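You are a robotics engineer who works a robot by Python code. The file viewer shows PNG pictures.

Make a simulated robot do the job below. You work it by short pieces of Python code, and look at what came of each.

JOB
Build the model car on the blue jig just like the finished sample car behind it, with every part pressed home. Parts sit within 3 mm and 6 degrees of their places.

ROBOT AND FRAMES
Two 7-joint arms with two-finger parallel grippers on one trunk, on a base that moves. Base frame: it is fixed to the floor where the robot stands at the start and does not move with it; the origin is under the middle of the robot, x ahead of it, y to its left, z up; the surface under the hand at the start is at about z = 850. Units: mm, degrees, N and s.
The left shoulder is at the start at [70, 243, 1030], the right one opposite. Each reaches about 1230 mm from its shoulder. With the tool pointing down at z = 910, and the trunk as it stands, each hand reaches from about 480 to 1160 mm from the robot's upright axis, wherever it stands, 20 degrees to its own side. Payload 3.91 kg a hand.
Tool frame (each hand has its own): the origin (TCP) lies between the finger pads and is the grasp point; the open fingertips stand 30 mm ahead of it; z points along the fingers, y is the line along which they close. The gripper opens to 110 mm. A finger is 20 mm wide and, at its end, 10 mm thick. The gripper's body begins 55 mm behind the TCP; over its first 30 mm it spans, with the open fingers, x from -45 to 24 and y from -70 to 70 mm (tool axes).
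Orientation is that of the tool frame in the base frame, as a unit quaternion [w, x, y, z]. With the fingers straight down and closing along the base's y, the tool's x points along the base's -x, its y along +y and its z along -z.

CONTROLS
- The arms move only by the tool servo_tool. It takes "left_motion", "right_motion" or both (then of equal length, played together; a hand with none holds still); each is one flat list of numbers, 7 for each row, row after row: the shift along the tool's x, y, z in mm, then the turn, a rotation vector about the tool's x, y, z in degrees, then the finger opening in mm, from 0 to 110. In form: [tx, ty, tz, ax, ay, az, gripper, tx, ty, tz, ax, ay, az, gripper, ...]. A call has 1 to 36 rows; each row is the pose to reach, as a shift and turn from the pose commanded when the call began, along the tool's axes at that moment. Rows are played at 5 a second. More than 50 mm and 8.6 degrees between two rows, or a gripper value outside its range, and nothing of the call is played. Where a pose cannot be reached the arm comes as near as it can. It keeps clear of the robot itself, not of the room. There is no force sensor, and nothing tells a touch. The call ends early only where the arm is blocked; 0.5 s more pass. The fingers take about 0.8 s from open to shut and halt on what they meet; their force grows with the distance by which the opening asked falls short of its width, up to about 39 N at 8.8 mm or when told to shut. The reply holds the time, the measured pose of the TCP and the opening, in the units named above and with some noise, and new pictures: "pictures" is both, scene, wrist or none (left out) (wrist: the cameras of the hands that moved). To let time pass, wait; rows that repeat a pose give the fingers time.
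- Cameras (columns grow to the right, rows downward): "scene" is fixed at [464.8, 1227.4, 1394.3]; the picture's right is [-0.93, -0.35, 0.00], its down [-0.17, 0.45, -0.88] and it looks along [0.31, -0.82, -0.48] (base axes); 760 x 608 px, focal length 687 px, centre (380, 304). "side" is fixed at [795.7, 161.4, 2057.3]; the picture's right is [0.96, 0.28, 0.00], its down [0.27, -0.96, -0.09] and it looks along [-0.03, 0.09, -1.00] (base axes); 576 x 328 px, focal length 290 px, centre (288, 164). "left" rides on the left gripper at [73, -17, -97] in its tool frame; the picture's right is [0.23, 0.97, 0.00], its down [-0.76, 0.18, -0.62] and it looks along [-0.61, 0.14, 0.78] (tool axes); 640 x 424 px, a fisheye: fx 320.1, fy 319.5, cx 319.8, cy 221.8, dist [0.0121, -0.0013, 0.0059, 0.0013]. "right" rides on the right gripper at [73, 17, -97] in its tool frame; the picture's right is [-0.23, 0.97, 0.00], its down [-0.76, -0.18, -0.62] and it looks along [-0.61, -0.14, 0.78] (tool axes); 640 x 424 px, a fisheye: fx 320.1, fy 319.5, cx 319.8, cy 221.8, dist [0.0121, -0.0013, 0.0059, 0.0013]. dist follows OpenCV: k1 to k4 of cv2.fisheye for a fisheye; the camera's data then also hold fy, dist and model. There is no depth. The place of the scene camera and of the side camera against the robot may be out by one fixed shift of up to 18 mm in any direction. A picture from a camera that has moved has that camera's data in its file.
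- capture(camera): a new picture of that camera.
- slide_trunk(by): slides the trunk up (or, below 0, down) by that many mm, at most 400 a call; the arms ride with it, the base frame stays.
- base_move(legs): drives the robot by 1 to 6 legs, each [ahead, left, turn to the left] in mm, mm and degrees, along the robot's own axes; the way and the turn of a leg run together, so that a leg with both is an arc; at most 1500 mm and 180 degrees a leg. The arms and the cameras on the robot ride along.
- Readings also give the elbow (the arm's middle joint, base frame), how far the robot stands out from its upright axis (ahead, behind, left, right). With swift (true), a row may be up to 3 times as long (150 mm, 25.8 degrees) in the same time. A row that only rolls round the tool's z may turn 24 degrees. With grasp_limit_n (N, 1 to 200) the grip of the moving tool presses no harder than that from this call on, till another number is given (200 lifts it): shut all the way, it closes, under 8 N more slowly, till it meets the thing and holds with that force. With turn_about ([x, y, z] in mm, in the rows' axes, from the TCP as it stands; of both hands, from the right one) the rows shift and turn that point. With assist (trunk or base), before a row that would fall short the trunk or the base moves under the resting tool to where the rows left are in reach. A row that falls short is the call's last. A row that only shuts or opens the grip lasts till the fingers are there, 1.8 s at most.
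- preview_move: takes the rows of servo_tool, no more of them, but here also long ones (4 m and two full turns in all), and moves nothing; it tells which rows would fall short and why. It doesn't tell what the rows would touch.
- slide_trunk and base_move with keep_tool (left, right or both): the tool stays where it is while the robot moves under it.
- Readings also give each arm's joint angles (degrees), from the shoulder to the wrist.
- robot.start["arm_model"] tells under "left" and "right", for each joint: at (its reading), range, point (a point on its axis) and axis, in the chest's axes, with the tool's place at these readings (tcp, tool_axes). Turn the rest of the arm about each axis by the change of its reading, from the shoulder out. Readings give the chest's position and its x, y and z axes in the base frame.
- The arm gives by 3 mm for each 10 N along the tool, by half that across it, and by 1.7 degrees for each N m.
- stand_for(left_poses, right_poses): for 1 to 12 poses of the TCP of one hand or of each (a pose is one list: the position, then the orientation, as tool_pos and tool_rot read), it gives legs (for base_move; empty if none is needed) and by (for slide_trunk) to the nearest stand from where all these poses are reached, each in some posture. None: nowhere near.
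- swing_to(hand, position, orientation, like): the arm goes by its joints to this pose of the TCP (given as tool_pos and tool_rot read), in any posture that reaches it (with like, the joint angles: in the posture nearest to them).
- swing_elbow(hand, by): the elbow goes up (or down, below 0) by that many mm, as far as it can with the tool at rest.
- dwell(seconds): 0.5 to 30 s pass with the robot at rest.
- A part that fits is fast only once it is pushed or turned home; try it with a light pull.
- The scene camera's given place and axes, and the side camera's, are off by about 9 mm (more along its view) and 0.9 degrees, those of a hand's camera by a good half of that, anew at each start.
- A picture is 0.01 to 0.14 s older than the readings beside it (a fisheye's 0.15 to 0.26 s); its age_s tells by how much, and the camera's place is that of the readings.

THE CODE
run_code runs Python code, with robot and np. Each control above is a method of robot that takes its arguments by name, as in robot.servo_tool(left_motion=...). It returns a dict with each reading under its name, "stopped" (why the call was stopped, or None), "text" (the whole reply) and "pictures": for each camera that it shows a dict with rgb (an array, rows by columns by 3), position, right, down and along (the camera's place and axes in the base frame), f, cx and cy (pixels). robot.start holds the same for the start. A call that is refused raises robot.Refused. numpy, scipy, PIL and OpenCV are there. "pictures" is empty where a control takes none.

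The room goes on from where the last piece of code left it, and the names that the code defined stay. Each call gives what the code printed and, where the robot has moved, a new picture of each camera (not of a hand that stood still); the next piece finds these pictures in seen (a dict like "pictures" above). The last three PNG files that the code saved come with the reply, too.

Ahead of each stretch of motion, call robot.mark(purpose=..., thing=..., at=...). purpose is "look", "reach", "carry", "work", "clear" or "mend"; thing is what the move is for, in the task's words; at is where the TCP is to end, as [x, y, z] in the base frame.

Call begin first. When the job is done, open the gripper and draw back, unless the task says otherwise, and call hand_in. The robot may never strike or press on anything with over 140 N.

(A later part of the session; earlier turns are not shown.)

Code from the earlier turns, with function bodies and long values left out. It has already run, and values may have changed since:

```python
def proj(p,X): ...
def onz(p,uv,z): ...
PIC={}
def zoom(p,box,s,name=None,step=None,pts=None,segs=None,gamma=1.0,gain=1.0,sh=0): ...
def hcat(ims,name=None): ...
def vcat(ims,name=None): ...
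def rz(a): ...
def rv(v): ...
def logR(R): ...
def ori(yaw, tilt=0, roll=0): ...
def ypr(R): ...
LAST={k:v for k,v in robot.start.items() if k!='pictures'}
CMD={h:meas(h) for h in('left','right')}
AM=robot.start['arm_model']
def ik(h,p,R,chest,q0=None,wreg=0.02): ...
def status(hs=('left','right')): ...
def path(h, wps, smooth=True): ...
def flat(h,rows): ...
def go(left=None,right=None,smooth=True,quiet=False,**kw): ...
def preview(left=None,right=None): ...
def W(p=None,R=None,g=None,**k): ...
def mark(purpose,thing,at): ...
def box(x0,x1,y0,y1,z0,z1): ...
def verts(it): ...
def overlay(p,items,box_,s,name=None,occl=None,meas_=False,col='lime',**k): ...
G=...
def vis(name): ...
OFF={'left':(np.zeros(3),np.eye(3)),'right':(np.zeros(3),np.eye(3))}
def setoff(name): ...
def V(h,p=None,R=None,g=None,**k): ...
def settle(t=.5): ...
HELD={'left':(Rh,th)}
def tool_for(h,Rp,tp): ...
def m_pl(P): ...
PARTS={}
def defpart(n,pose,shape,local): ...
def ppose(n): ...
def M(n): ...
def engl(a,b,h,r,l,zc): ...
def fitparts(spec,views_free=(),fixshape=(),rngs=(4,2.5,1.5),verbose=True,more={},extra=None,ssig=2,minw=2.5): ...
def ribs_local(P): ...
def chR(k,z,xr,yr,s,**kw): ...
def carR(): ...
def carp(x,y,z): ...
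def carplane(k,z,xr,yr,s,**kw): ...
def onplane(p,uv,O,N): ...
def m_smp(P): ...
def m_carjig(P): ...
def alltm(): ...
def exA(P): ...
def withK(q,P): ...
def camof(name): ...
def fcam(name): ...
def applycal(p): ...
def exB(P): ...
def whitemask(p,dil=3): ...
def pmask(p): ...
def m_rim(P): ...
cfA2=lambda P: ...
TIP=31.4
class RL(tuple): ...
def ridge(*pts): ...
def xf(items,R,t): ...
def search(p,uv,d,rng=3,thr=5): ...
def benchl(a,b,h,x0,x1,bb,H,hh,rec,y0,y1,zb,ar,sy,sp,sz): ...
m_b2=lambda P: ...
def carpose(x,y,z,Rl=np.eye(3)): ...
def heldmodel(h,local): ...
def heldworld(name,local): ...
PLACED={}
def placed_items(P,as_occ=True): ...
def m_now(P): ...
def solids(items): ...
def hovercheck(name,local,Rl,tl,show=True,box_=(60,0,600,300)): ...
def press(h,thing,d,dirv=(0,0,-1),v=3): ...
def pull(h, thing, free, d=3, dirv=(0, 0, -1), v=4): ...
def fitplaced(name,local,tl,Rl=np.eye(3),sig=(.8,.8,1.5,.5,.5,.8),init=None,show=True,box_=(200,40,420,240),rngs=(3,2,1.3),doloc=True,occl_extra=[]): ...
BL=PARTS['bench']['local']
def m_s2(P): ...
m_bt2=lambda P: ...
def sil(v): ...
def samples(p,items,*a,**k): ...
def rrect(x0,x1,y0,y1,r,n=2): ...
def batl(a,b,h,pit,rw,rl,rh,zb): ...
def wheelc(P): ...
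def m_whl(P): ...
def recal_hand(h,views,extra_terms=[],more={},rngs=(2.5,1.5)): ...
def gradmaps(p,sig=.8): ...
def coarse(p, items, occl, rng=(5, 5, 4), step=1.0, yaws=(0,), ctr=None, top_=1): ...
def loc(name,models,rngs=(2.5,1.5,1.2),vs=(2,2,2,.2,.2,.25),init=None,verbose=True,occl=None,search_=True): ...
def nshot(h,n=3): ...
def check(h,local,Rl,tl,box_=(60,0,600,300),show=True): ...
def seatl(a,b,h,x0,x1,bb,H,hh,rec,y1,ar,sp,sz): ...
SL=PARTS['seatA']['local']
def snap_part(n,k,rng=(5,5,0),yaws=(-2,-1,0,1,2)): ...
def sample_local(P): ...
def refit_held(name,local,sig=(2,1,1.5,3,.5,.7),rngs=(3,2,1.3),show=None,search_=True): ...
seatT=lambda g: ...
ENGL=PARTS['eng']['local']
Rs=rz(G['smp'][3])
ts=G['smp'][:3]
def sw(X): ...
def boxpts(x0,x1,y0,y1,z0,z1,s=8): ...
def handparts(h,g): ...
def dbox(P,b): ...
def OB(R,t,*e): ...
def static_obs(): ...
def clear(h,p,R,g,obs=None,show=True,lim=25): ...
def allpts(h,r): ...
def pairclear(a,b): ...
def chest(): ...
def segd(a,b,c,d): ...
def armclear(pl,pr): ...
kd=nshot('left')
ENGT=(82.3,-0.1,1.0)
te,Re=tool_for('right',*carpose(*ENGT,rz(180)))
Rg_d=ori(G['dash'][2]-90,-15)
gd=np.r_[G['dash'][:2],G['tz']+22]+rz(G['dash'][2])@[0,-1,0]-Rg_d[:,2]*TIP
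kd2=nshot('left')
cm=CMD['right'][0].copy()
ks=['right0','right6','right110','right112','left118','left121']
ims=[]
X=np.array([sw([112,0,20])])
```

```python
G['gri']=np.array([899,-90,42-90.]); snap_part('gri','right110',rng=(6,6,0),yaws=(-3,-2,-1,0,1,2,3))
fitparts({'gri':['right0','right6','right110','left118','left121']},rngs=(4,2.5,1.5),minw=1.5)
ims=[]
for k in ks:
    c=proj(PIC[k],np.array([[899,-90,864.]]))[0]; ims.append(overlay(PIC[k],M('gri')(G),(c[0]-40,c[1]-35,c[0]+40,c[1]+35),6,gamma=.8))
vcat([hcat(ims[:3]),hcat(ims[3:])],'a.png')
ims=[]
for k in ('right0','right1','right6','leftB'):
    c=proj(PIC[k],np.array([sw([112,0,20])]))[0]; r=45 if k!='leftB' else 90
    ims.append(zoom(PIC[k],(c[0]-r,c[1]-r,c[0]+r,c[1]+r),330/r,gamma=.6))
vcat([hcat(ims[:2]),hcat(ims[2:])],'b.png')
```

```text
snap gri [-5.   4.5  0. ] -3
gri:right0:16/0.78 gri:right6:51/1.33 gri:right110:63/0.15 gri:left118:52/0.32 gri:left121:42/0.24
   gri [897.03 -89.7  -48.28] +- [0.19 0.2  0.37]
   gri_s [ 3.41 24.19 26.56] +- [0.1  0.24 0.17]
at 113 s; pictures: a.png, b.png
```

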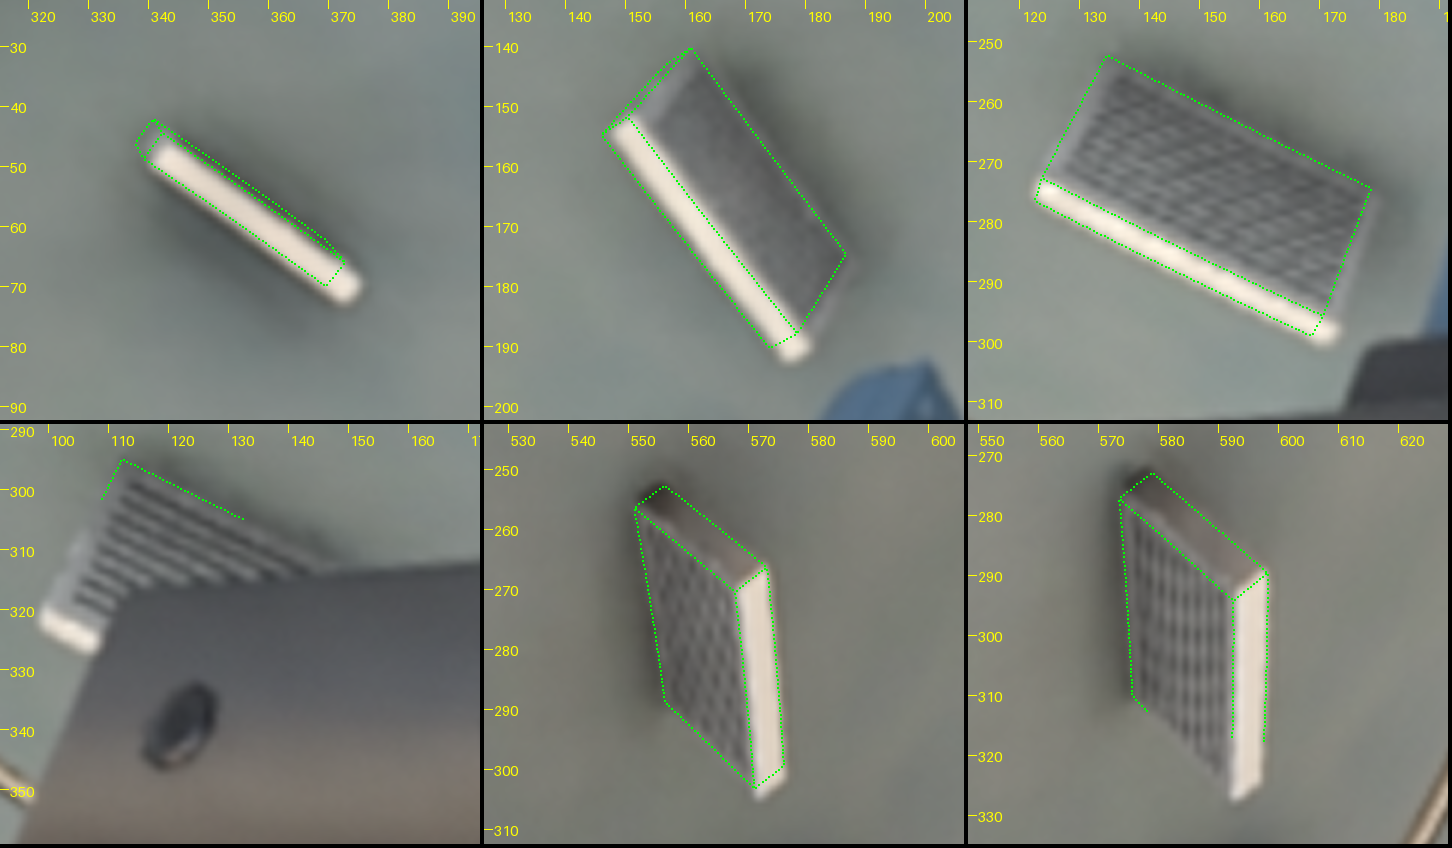

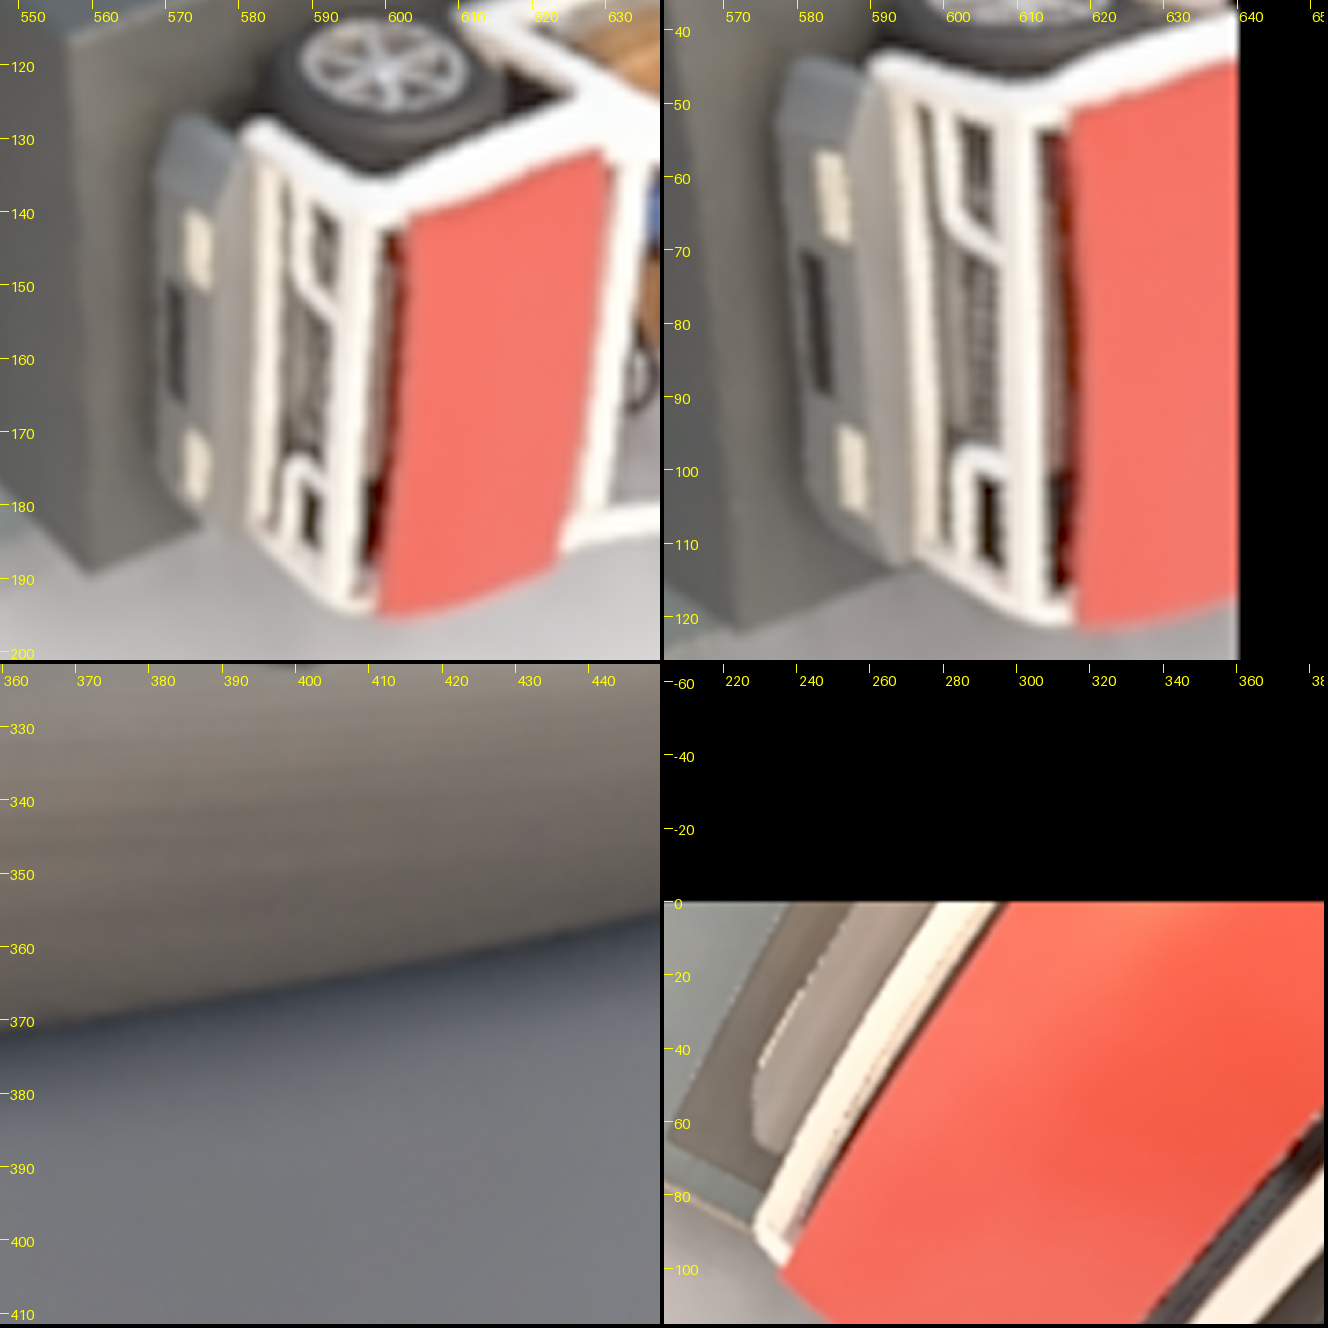

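```python
def ext(items):
    for it in items:
        v=verts(it); print(type(it).__name__, it[0] if isinstance(it,tuple) else '',v.min(0),v.max(0))
print('seat'); ext(SL(G)); print('con',G['con'],G['con_s']); ext(PARTS['con']['local'](G)); print('bench'); ext(BL(G)); print(PLACED['bench'][2])
ims=[]
X=np.array([np.r_[G['con'][:2],860]])
for k,p in PIC.items():
    uv=proj(p,X)[0]; H_,W_=p['rgb'].shape[:2]; dist=np.linalg.norm(p['position']-X[0])
    if 5<uv[0]<W_-5 and 5<uv[1]<H_-5 and p['f']/dist>0.55: print(k,uv.round(),round(p['f']/dist,2),(p['position']-X[0]).round())
ims=[]
for k in ('leftA','leftB'):
    c=proj(PIC[k],np.array([sw([21,0,15])]))[0]; b=(c[0]-55,c[1]-55,c[0]+55,c[1]+55)
    ims.append(overlay(PIC[k],xf(xf(PARTS['con']['local'](G),np.eye(3),[21.4,0,0])+xf(SL(G),np.eye(3),[11,24.2,.8])+xf(SL(G),np.eye(3),[11,-24.2,.8]),Rs,ts),b,6.5,gamma=.7))
hcat(ims,'a.png')
```

```text
seat
ndarray  [-15.5  -16.06   0.3 ] [15.7  16.06 13.74]
ndarray  [-18.69 -14.23  13.74] [-7.82 14.23 46.21]
ndarray  [-19.66  -7.6   46.21] [-12.16   7.6   55.37]
RL L [-3.   -7.01 15.24] [12.5  -7.01 15.24]
RL L [-3.    0.   15.24] [12.5   0.   15.24]
RL L [-3.    7.01 15.24] [12.5   7.01 15.24]
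con [1160.08  -22.99  108.04] [17.62  5.87 17.99]
ndarray  [-17.62  -5.87   0.  ] [17.62  5.87 17.99]
tuple O [-3.   -3.   17.99] [ 3.    3.   31.99]
bench
ndarray  [-15.22 -40.09   0.67] [15.77 40.09 13.5 ]
ndarray  [-14.89 -37.89  13.5 ] [-7.37 37.89 45.56]
ndarray  [-15.16 -28.62  45.56] [ -9.33 -16.43  54.21]
ndarray  [-15.16  16.43  45.56] [-9.33 28.62 54.21]
RL L [ -3.   -28.97  14.81] [ 13.   -28.97  14.81]
RL L [ -3.   -21.95  14.81] [ 13.   -21.95  14.81]
RL L [ -3.   -14.93  14.81] [ 13.   -14.93  14.81]
RL L [-3.   14.93 14.81] [13.   14.93 14.81]
RL L [-3.   21.95 14.81] [13.   21.95 14.81]
RL L [-3.   28.97 14.81] [13.   28.97 14.81]
(np.float64(-36.96352793524697), 0, 1.5)
right0 [421. 202.] 0.57 [-342. -100.  434.]
right1 [416. 140.] 0.65 [-218. -100.  433.]
right2 [215. 314.] 0.6 [-450.   44.  281.]
right3 [215. 316.] 0.6 [-449.   43.  279.]
right4 [214. 315.] 0.6 [-448.   43.  279.]
right5 [214. 315.] 0.6 [-448.   43.  279.]
right6 [214. 315.] 0.6 [-448.   44.  279.]
right7 [377. 395.] 0.61 [-489.   61.  175.]
left11 [570. 322.] 0.58 [-311.  416.  200.]
left12 [598. 373.] 0.6 [-306.  410.  138.]
left13 [598. 372.] 0.6 [-306.  411.  138.]
right110 [293. 385.] 0.65 [-435.  130.  182.]
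at 113 s; pictures: a.png
```

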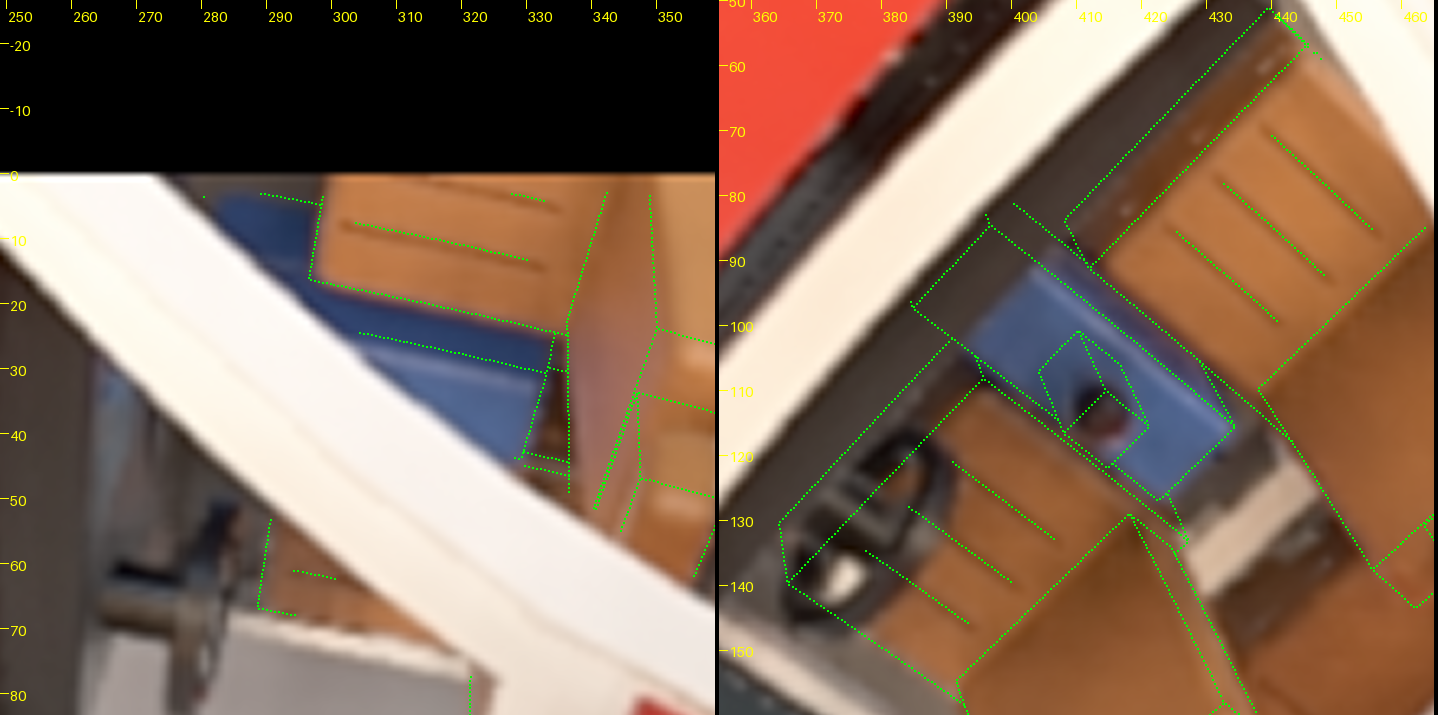

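```python
DL=PARTS['dash']['local']; GL=PARTS['gri']['local']
# joint fit of the dashboard in the two close views
fitparts({'dash':[kd,kd2,'left11'],'seatB':[kd,kd2]},views_free=(kd,kd2),fixshape=('seatB',),rngs=(2.5,1.5,1.2))
t,R=vis(kd2); Rp,tp_=ppose('dash'); HELD['left']=(R.T@Rp,R.T@(tp_-t)); print(HELD['left'])
im=refit_held(kd2,DL,show=(250,70,400,290),sig=(1,1,1,1.5,.5,.7)); im.save('b.png'); print(logR(HELD['left'][0].T@(R.T@Rp)))
DT=(46,0,0.8); td,Rd_=tool_for('left',*carpose(*DT)); print(td,ypr(Rd_))
Rg_g=ori(G['gri'][2]+90); gg=np.r_[G['gri'][:2],G['tz']+14.5+TIP]
OFF['left']=(np.array([-.6,-.6,-1.7]),np.eye(3)); 
Rp_=[W(cm+[0,0,45],v=22),W([740,90,1000],ori(22),30,v=40),W([860,-60,975],Rg_g,22,v=42),W(gg+[1,0,32],Rg_g,v=25)]
Lp=[W(n=1),W(CMD['left'][0]+[-4,0,50],v=20),W([900,205,1000],ori(-178,-12),v=28),W([790,250,1020],ori(-170,-14),v=30),V('left',td+[8,2,40],Rd_,v=30),V('left',td+[0,0,22],Rd_,v=12)]
a=path('left',Lp); b=path('right',Rp_)
print(pairclear(a,b)); print([ (clear('left',x[0],x[1],x[2],show=False,lim=60)+[(99,)])[0][0] for x in a]); preview(left=Lp,right=Rp_)
```

```text
dash:left118:174/0.36 dash:left121:100/0.35 dash:left11:115/0.47 seatB:left118:123/0.48 seatB:left121:154/0.56
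   dash [967.98 164.32 -93.76] +- [0.22 0.3  0.11]
   dash_s [ 4.79 41.41 38.62] +- [0.03 0.15 0.26]
   seatB [995.1    5.21  -0.26] +- [0.38 0.47 0.33]
   v_left118 [ 0.04  3.05 -0.21  0.14 -0.    0.07] +- [0.32 0.29 0.45 0.08 0.09 0.09]
   v_left121 [-0.19  0.8  -1.2   0.12 -0.02 -0.08] +- [0.32 0.29 0.42 0.09 0.09 0.09]
(array([[ 0.  ,  0.97,  0.25],
       [ 1.  , -0.  , -0.  ],
       [ 0.  ,  0.25, -0.97]]), array([-5.05, -0.56, 51.25]))
left121:108/0.20
   h [ 0.04  0.61  0.06 -0.79 -0.06 -0.35] +- [0.34 0.1  0.72 0.15 0.47 0.11]
held [-5.01  0.05 51.31]
[ 0.06  0.86 -0.14]
[698.26 225.36 951.94] [-166.79  -14.61   -0.88]
[61, 59, 56, 45, 35, 37, 30, 22, 64, 109, 150, 175, 196, 212, 218, 220, 221]
[16.4, 20.8, 28.4, 29.9, 42.0, 99, 99, 99, 99, 99, 99, 99, 99, 99, 99, 99, 99]
left left hand would fall short: row 11, 12, 13, 14, 15, 16, 17, 18 (row 11: the arm would meet the other arm; short by 11.0 mm and 1.0 degrees; the last pose is in reach with the trunk moved by -250.0 mm; with assist the robot looks for a place from which the rows are in reach)
right every row is in reach
at 113 s; pictures: scene, side, b.png
```

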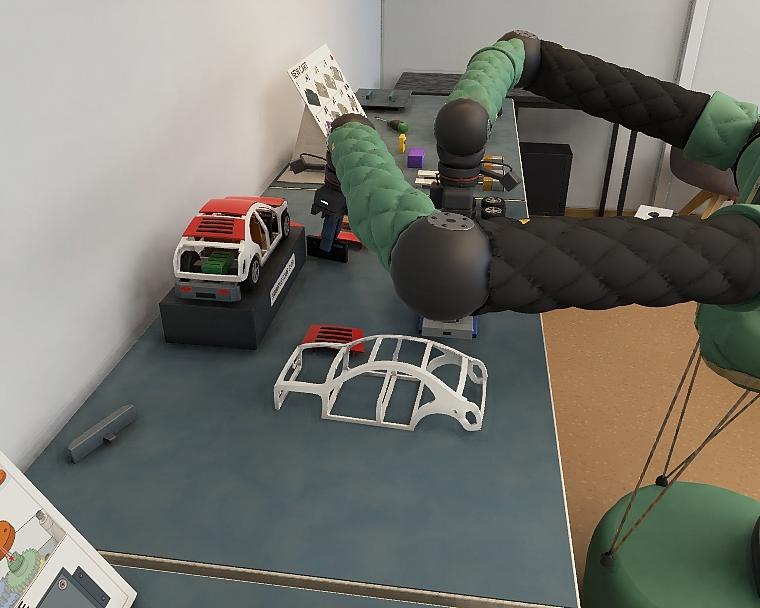

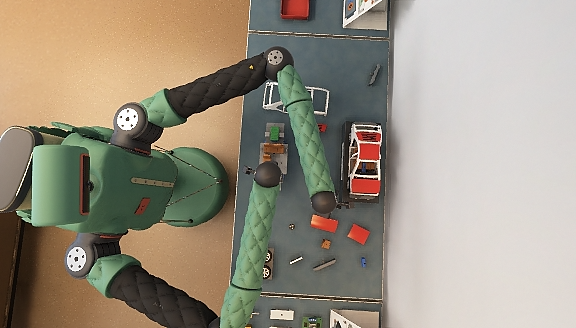

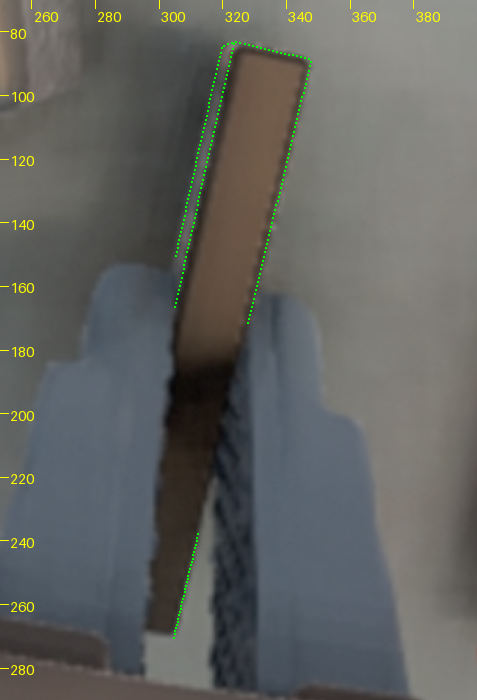

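```python
def align_held(h,ax):
    # flat pads: the part's axis ax lies along the tool's y
    R,t=HELD[h]; a=R[:,ax]; b=np.array([0,np.sign(a[1]),0.]); w=np.cross(a,b); d=rv(np.degrees(w)); HELD[h]=(d@R,t); return np.degrees(w)
print(align_held('left',0)); HELD['left']=(HELD['left'][0],np.array([-5.0,0.,51.3]))
td,Rd_=tool_for('left',*carpose(*DT))
mark('clear','motor',te+[0,0,45])
go(right=[W(cm+[0,0,-1],g=38,n=2),W(n=1)],quiet=True,smooth=False)
Rp_=[W(cm+[0,0,40],v=22),W([735,80,1000],ori(22),30,v=42),W([860,-60,975],Rg_g,22,v=42),W(gg+[1,0,32],Rg_g,v=25)]
Lp=[W(n=2),W(CMD['left'][0]+[-4,0,50],v=16),W([900,215,1000],ori(-178,-12),v=28),W([790,250,1020],ori(-170,-14),v=32),V('left',td+[8,2,40],Rd_,v=32),V('left',td+[0,0,22],Rd_,v=12)]
a=path('left',Lp); b=path('right',Rp_); pc=pairclear(a,b); print(pc)
if min(pc)>35:
    mark('carry','dashboard to its pegs (right hand reaches for the grille)',td+[0,0,22])
    go(left=Lp,right=Rp_); settle(); kd3=nshot('left'); kg=nshot('right')
    hovercheck(kd3,DL,np.eye(3),DT,box_=(120,0,520,300))
```

```text
[ 0.75 -0.    0.57]
[60, 60, 52, 49, 54, 53, 45, 45, 84, 120, 146, 175, 199, 205, 212, 220, 222, 223]
left [698.7 225.6 973.8] [-166.1   -14.57    0.04] w 8.8 | err [1.21 0.18 1.56] [-0.02  0.04  0.09] | q [107.  59. -90. 135.  91. -94. -90.]
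right [897.  -89.5 929.3] [41.84 -0.07  0.15] w 21.8 | err [-1.03  0.2   2.01] [0.07 0.15 0.11] | q [  99.   36.  -91.  102.  -82.   92. -156.]
left123:470/0.25
   v_left123 [ 0.    0.76 -1.24  0.11  0.    0.13] +- [0.13 0.15 0.11 0.07 0.09 0.03]
vis left123 [699.17 225.09 974.3 ] [-166.09  -14.57   -0.03] cmd-vis [-1.69  0.33 -2.06] [-0.04 -0.06 -0.12] read-vis [-0.27  0.41 -0.5 ] [-0.06 -0.02 -0.03]
part off target (car axes) [ 1.11  0.8  22.36] rot [-0.05  0.05  0.12]
at 119 s; pictures: scene, right, left, side, a.png
```

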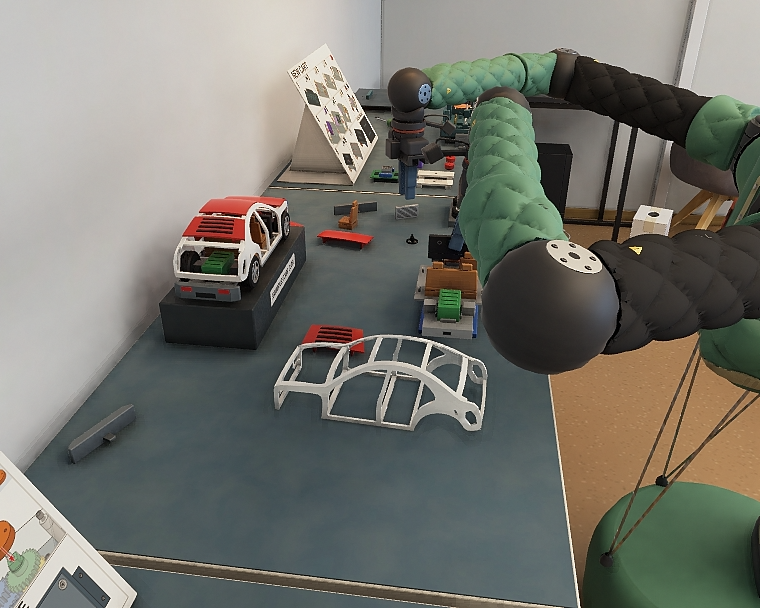

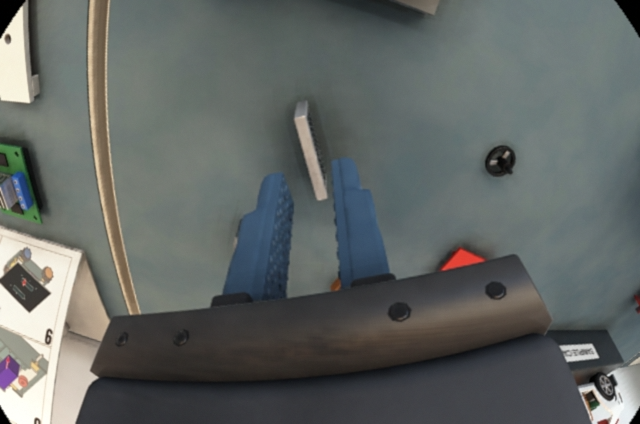

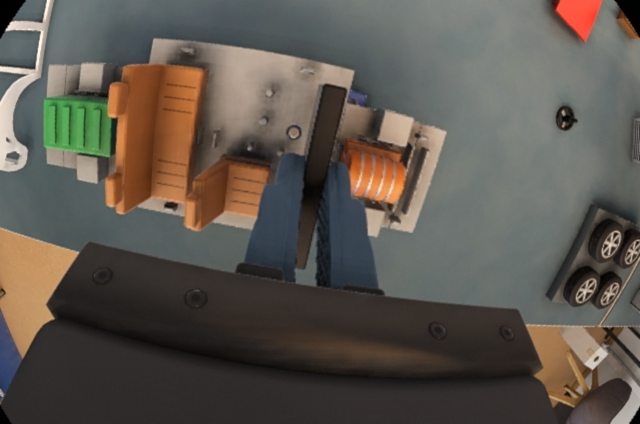

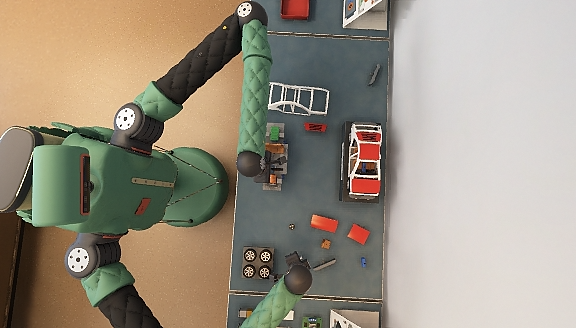

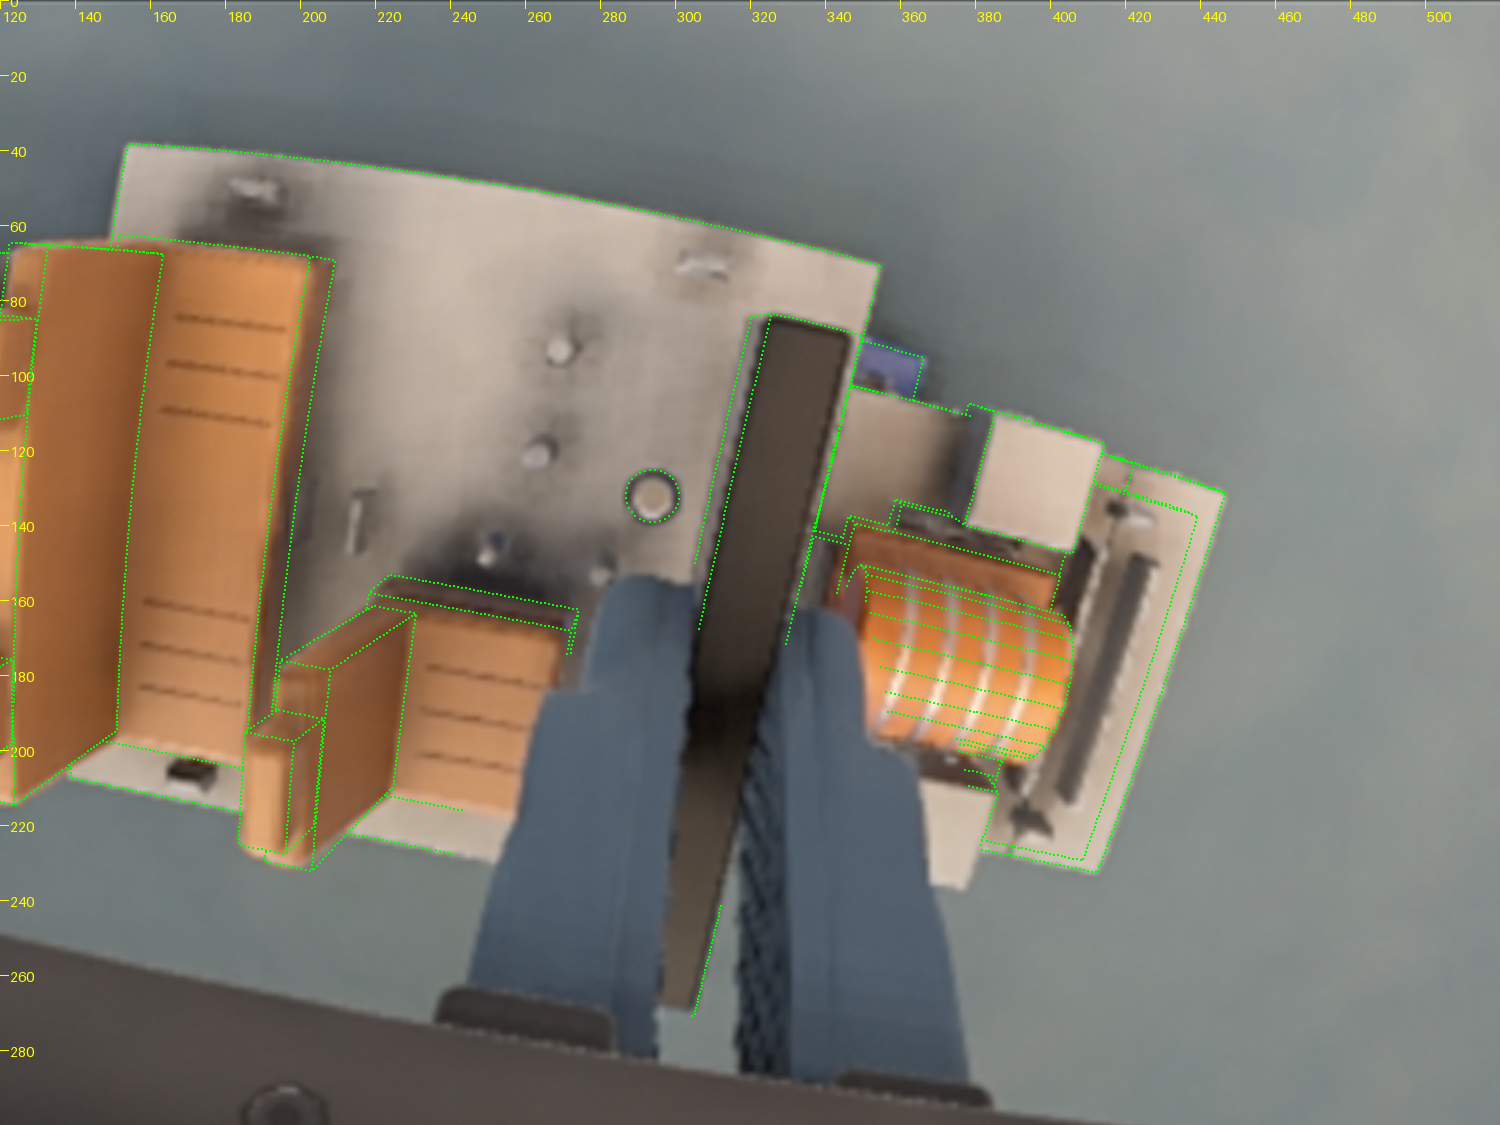

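```python
ims=[]
for k in ('left114','left109','right119','right120'):
    ims.append(carplane(k,9.3,(0,60),(-42,42),6,gamma=.8,pts=[(46,30),(46,-30),(12.3,0),(30.5,0),(10.7,16.3),(10.7,32.1)]))
hcat(ims,'a.png')
loc(kg,[M('gri')],vs=(1.5,1.5,1.2,.1,.1,.15))
fitparts({'gri':[kg,'right110','left118','left121']},views_free=(kg,),rngs=(3,2,1.3),minw=1.5); setoff(kg)
hcat([overlay(PIC[kg],M('gri')(G),(260,85,370,215),6,gamma=.8),zoom(PIC[kg],(470,130,535,195),12,gamma=.5)],'b.png')
```

```text
right124:82/0.43
   v_right124 [-0.   -1.2   1.02 -0.01  0.    0.09] +- [0.41 0.23 1.03 0.1  0.1  0.13]
vis right124 [896.31 -89.73 931.82] [42.01 -0.19  0.23] cmd-vis [ 1.72  0.02 -4.53] [-0.04 -0.29 -0.28] read-vis [ 0.69  0.13 -2.52] [ 0.02 -0.14 -0.17]
gri:right124:86/0.21 gri:right110:65/0.46 gri:left118:51/0.38 gri:left121:41/0.55
   gri [897.03 -87.81 -48.87] +- [0.15 0.19 0.21]
   gri_s [ 3.19 22.95 27.29] +- [0.05 0.18 0.19]
   v_right124 [ 0.65  1.04  0.46  0.04  0.01 -0.01] +- [0.44 0.37 0.75 0.1  0.1  0.12]
vis right124 [896.97 -87.49 931.26] [41.91 -0.16  0.28] cmd-vis [ 1.06 -2.21 -3.96] [-0.1  -0.3  -0.19] read-vis [ 0.03 -2.11 -1.96] [-0.03 -0.15 -0.07]
at 119 s; pictures: a.png, b.png
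```

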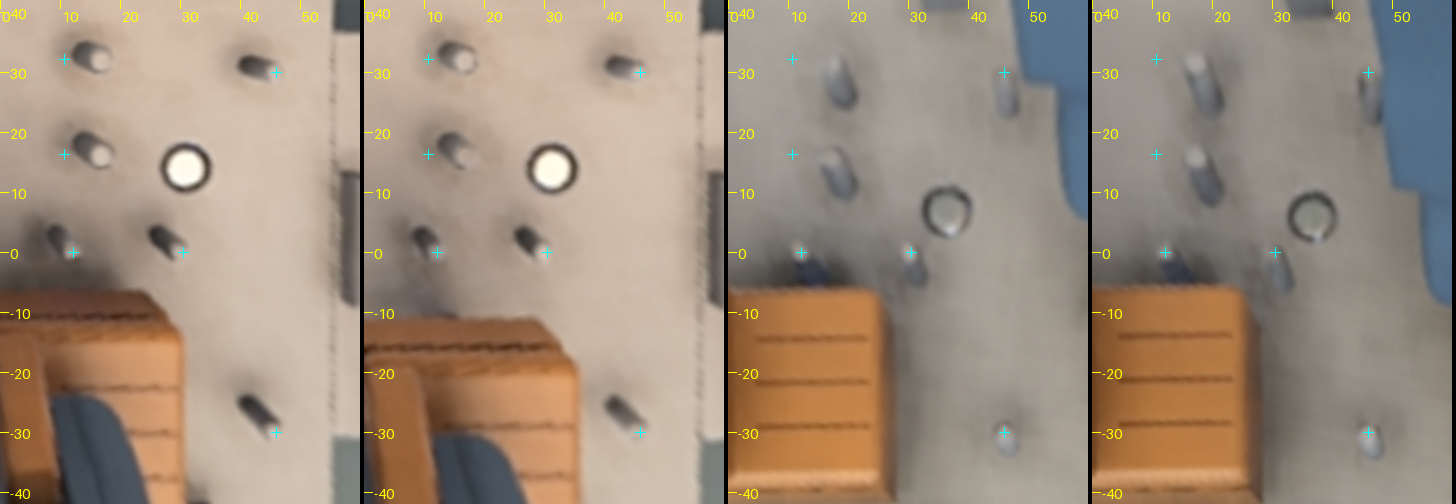

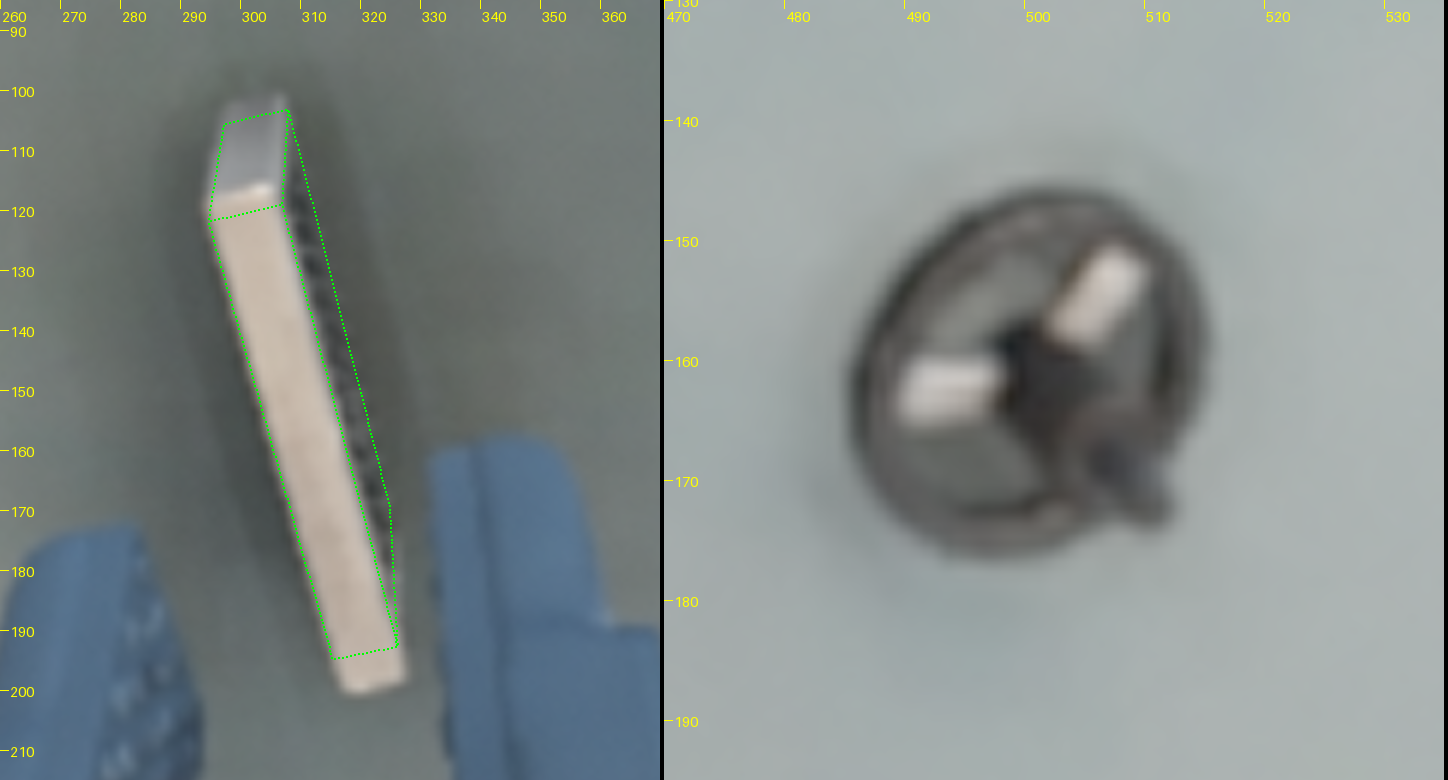

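```python
G['gri_s']=np.array([3.2,25.6,27.]); G['gri'][:2]+=[0.5,0.3]
fitparts({'gri':[kg,'right110','left118','left121','right6']},views_free=(kg,),rngs=(3,2,1.3),minw=1.5); setoff(kg)
overlay(PIC[kg],M('gri')(G),(260,85,370,215),6,'b.png',gamma=.8)
Rg_g=ori(G['gri'][2]+90); gg=np.r_[G['gri'][:2],G['tz']+15+TIP]; print(gg,ypr(Rg_g))
```

```text
gri:right124:92/0.27 gri:right110:68/0.56 gri:left118:53/0.36 gri:left121:45/0.69 gri:right6:47/0.21
   gri [897.67 -86.85 -48.64] +- [0.15 0.17 0.21]
   gri_s [ 3.19 23.98 27.37] +- [0.05 0.18 0.18]
   v_right124 [0.41 1.18 0.39 0.05 0.02 0.02] +- [0.45 0.37 0.75 0.1  0.1  0.12]
vis right124 [896.73 -87.35 931.19] [41.94 -0.16  0.28] cmd-vis [ 1.3  -2.35 -3.9 ] [-0.1  -0.31 -0.22] read-vis [ 0.27 -2.25 -1.89] [-0.04 -0.16 -0.1 ]
[897.67 -86.85 895.79] [41.36 -0.    0.  ]
at 119 s; pictures: b.png
```

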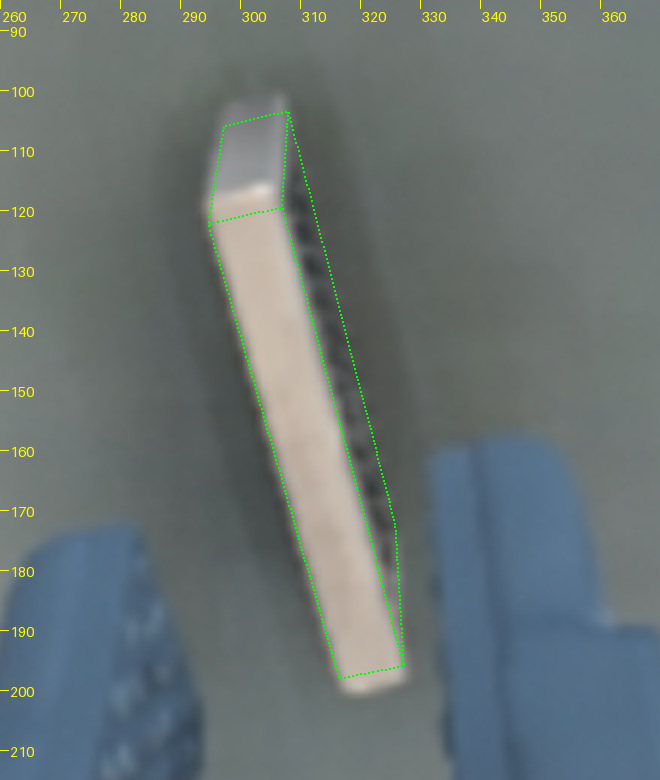

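```python
p=PIC[kg]; zt=G['tz']+27.3
c=np.array([onz(p,uv,zt) for uv in [(294.3,118.0),(306.3,115.2),(327.8,198.3),(316.8,200.5)]]).reshape(4,3); print(c, c.mean(0), np.linalg.norm(c[:2].mean(0)-c[2:].mean(0)))
print(np.array([onz(p,uv,G['tz']) for uv in [(297.2,101.8),(308,100)]]))
print(AM['right']['range'])
for psi in(-76.2,-256.2):
    pp=carp(109,0,47); q0=np.array(LAST['right_joint angles'],float); q0[6]=-7 if psi>-100 else 165
    print(psi,ik('right',pp,ori(psi),chest(),q0,wreg=0.002))
print(robot.preview_move(right_motion=flat('right',[(CMD['right'][0],ori(-48.6),60),(carp(109,-20,110),ori(-150),60),(carp(109,0,80),ori(-256.2),60),(carp(109,0,47),ori(-256.2),60)]))['text'])
```

```text
[[ 879.76 -106.33  876.69]
 [ 875.65 -101.68  876.69]
 [ 914.86  -67.55  876.69]
 [ 919.22  -72.46  876.69]] [897.37 -87.01 876.69] 51.999029911209504
[[[ 879.48 -106.34  849.39]]

 [[ 875.63 -101.32  849.39]]]
[[-66.0, 170.0], [-23.0, 147.0], [-147.0, 147.0], [2.0, 144.0], [-164.0, 164.0], [-115.0, 115.0], [-172.0, 172.0]]
-76.2 (array([107.62,  13.13, -96.18, 107.68, -74.18,  83.1 , -11.14]), np.float64(0.0006795228087039552), np.float64(0.00010554142863595667))
-256.2 (array([109.37,  12.9 , -97.97, 107.66, -72.89,  81.33, 168.33]), np.float64(0.00025858635860958093), np.float64(2.806444646386445e-05))
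right hand would fall short: row 2, 3, 4 (row 2: joint 7 at its end (1 is at the shoulder); short by 172.0 mm and 135.0 degrees; the last pose is in reach with the trunk moved by -50.0 mm; with assist the robot looks for a place from which the rows are in reach)
at 119 s; pictures: scene, side
```

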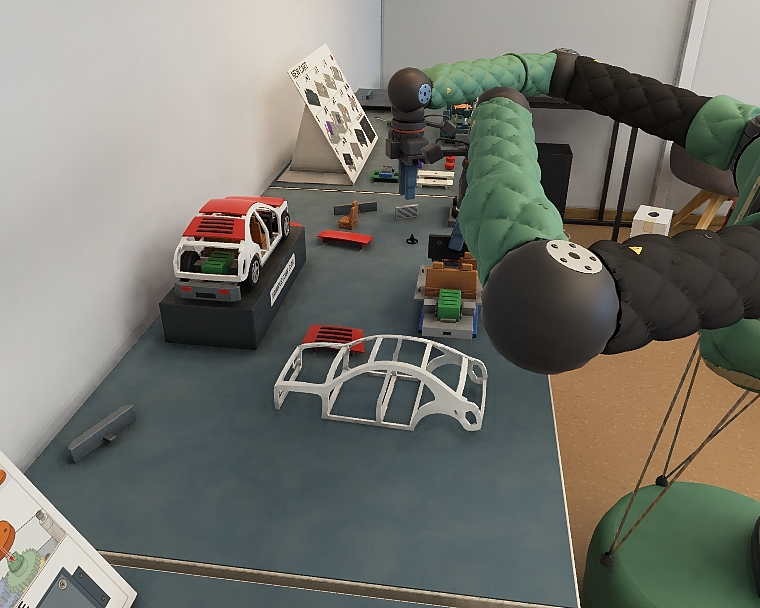

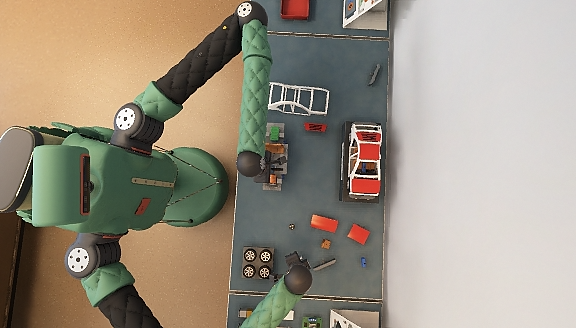

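```python
G['gri']=np.array([897.37,-87.0,-48.9]); G['gri_s']=np.array([3.15,26.0,27.3])
Rg_g=ori(G['gri'][2]); gg=np.r_[G['gri'][:2],G['tz']+15.5+TIP]
DT=(45.8,0,0.8); td,Rd_=tool_for('left',*carpose(*DT))
mark('carry','dashboard onto its pegs (right hand goes down to the grille)',td)
go(left=[V('left',td+[0,0,12],Rd_,v=4),V('left',td,Rd_,v=3)],right=[V('right',gg+[0,0,24],ori(-40),64,w=8.2),V('right',gg+[0,0,17],Rg_g),V('right',gg,Rg_g,v=8)])
mark('reach','grille',gg)
go(right=[W(g=0)],quiet=True)
kd4=check('left',DL,np.eye(3),DT,box_=(120,0,520,300)); kg2=nshot('right'); status()
```

```text
left [696.8 226.3 953.7] [-166.3   -14.78    0.27] w 8.8 | err [ 0.45 -0.25  3.83] [-0.15 -0.15 -0.05] | q [105.  60. -91. 136.  88. -93. -90.]
right [897.9 -90.4 894.3] [-49.14   0.37   0.29] w 63.6 | err [-0.77 -1.05  1.91] [ 0.02 -0.16 -0.01] | q [100.  36. -96. 103. -83.  88. -65.]
left125:536/0.25
   v_left125 [-0.87  0.04 -0.27  0.11  0.07  0.1 ] +- [0.09 0.11 0.09 0.05 0.08 0.02]
vis left125 [697.62 226.43 953.19] [-166.16  -14.8     0.14] cmd-vis [-1.26  0.12 -3.31] [ 0.02  0.14 -0.13] read-vis [-0.82 -0.13  0.51] [-0.13 -0.01 -0.18]
part off target (car axes) [-0.21 -0.2   1.28] rot [ 0.18 -0.11  0.01]
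left [696.8 226.3 953.7] [-166.3   -14.78    0.27] w 8.8 | err [ 0.45 -0.25  3.83] [-0.15 -0.15 -0.05] | q [105.  60. -91. 136.  88. -93. -90.]
right [898.2 -90.5 894.4] [-49.03   0.36   0.04] w 50.8 | err [-0.47 -1.15  2.01] [-0.14  0.04  0.09] | q [100.  36. -96. 103. -83.  88. -65.]
at 124 s; pictures: scene, right, left, side, a.png
```

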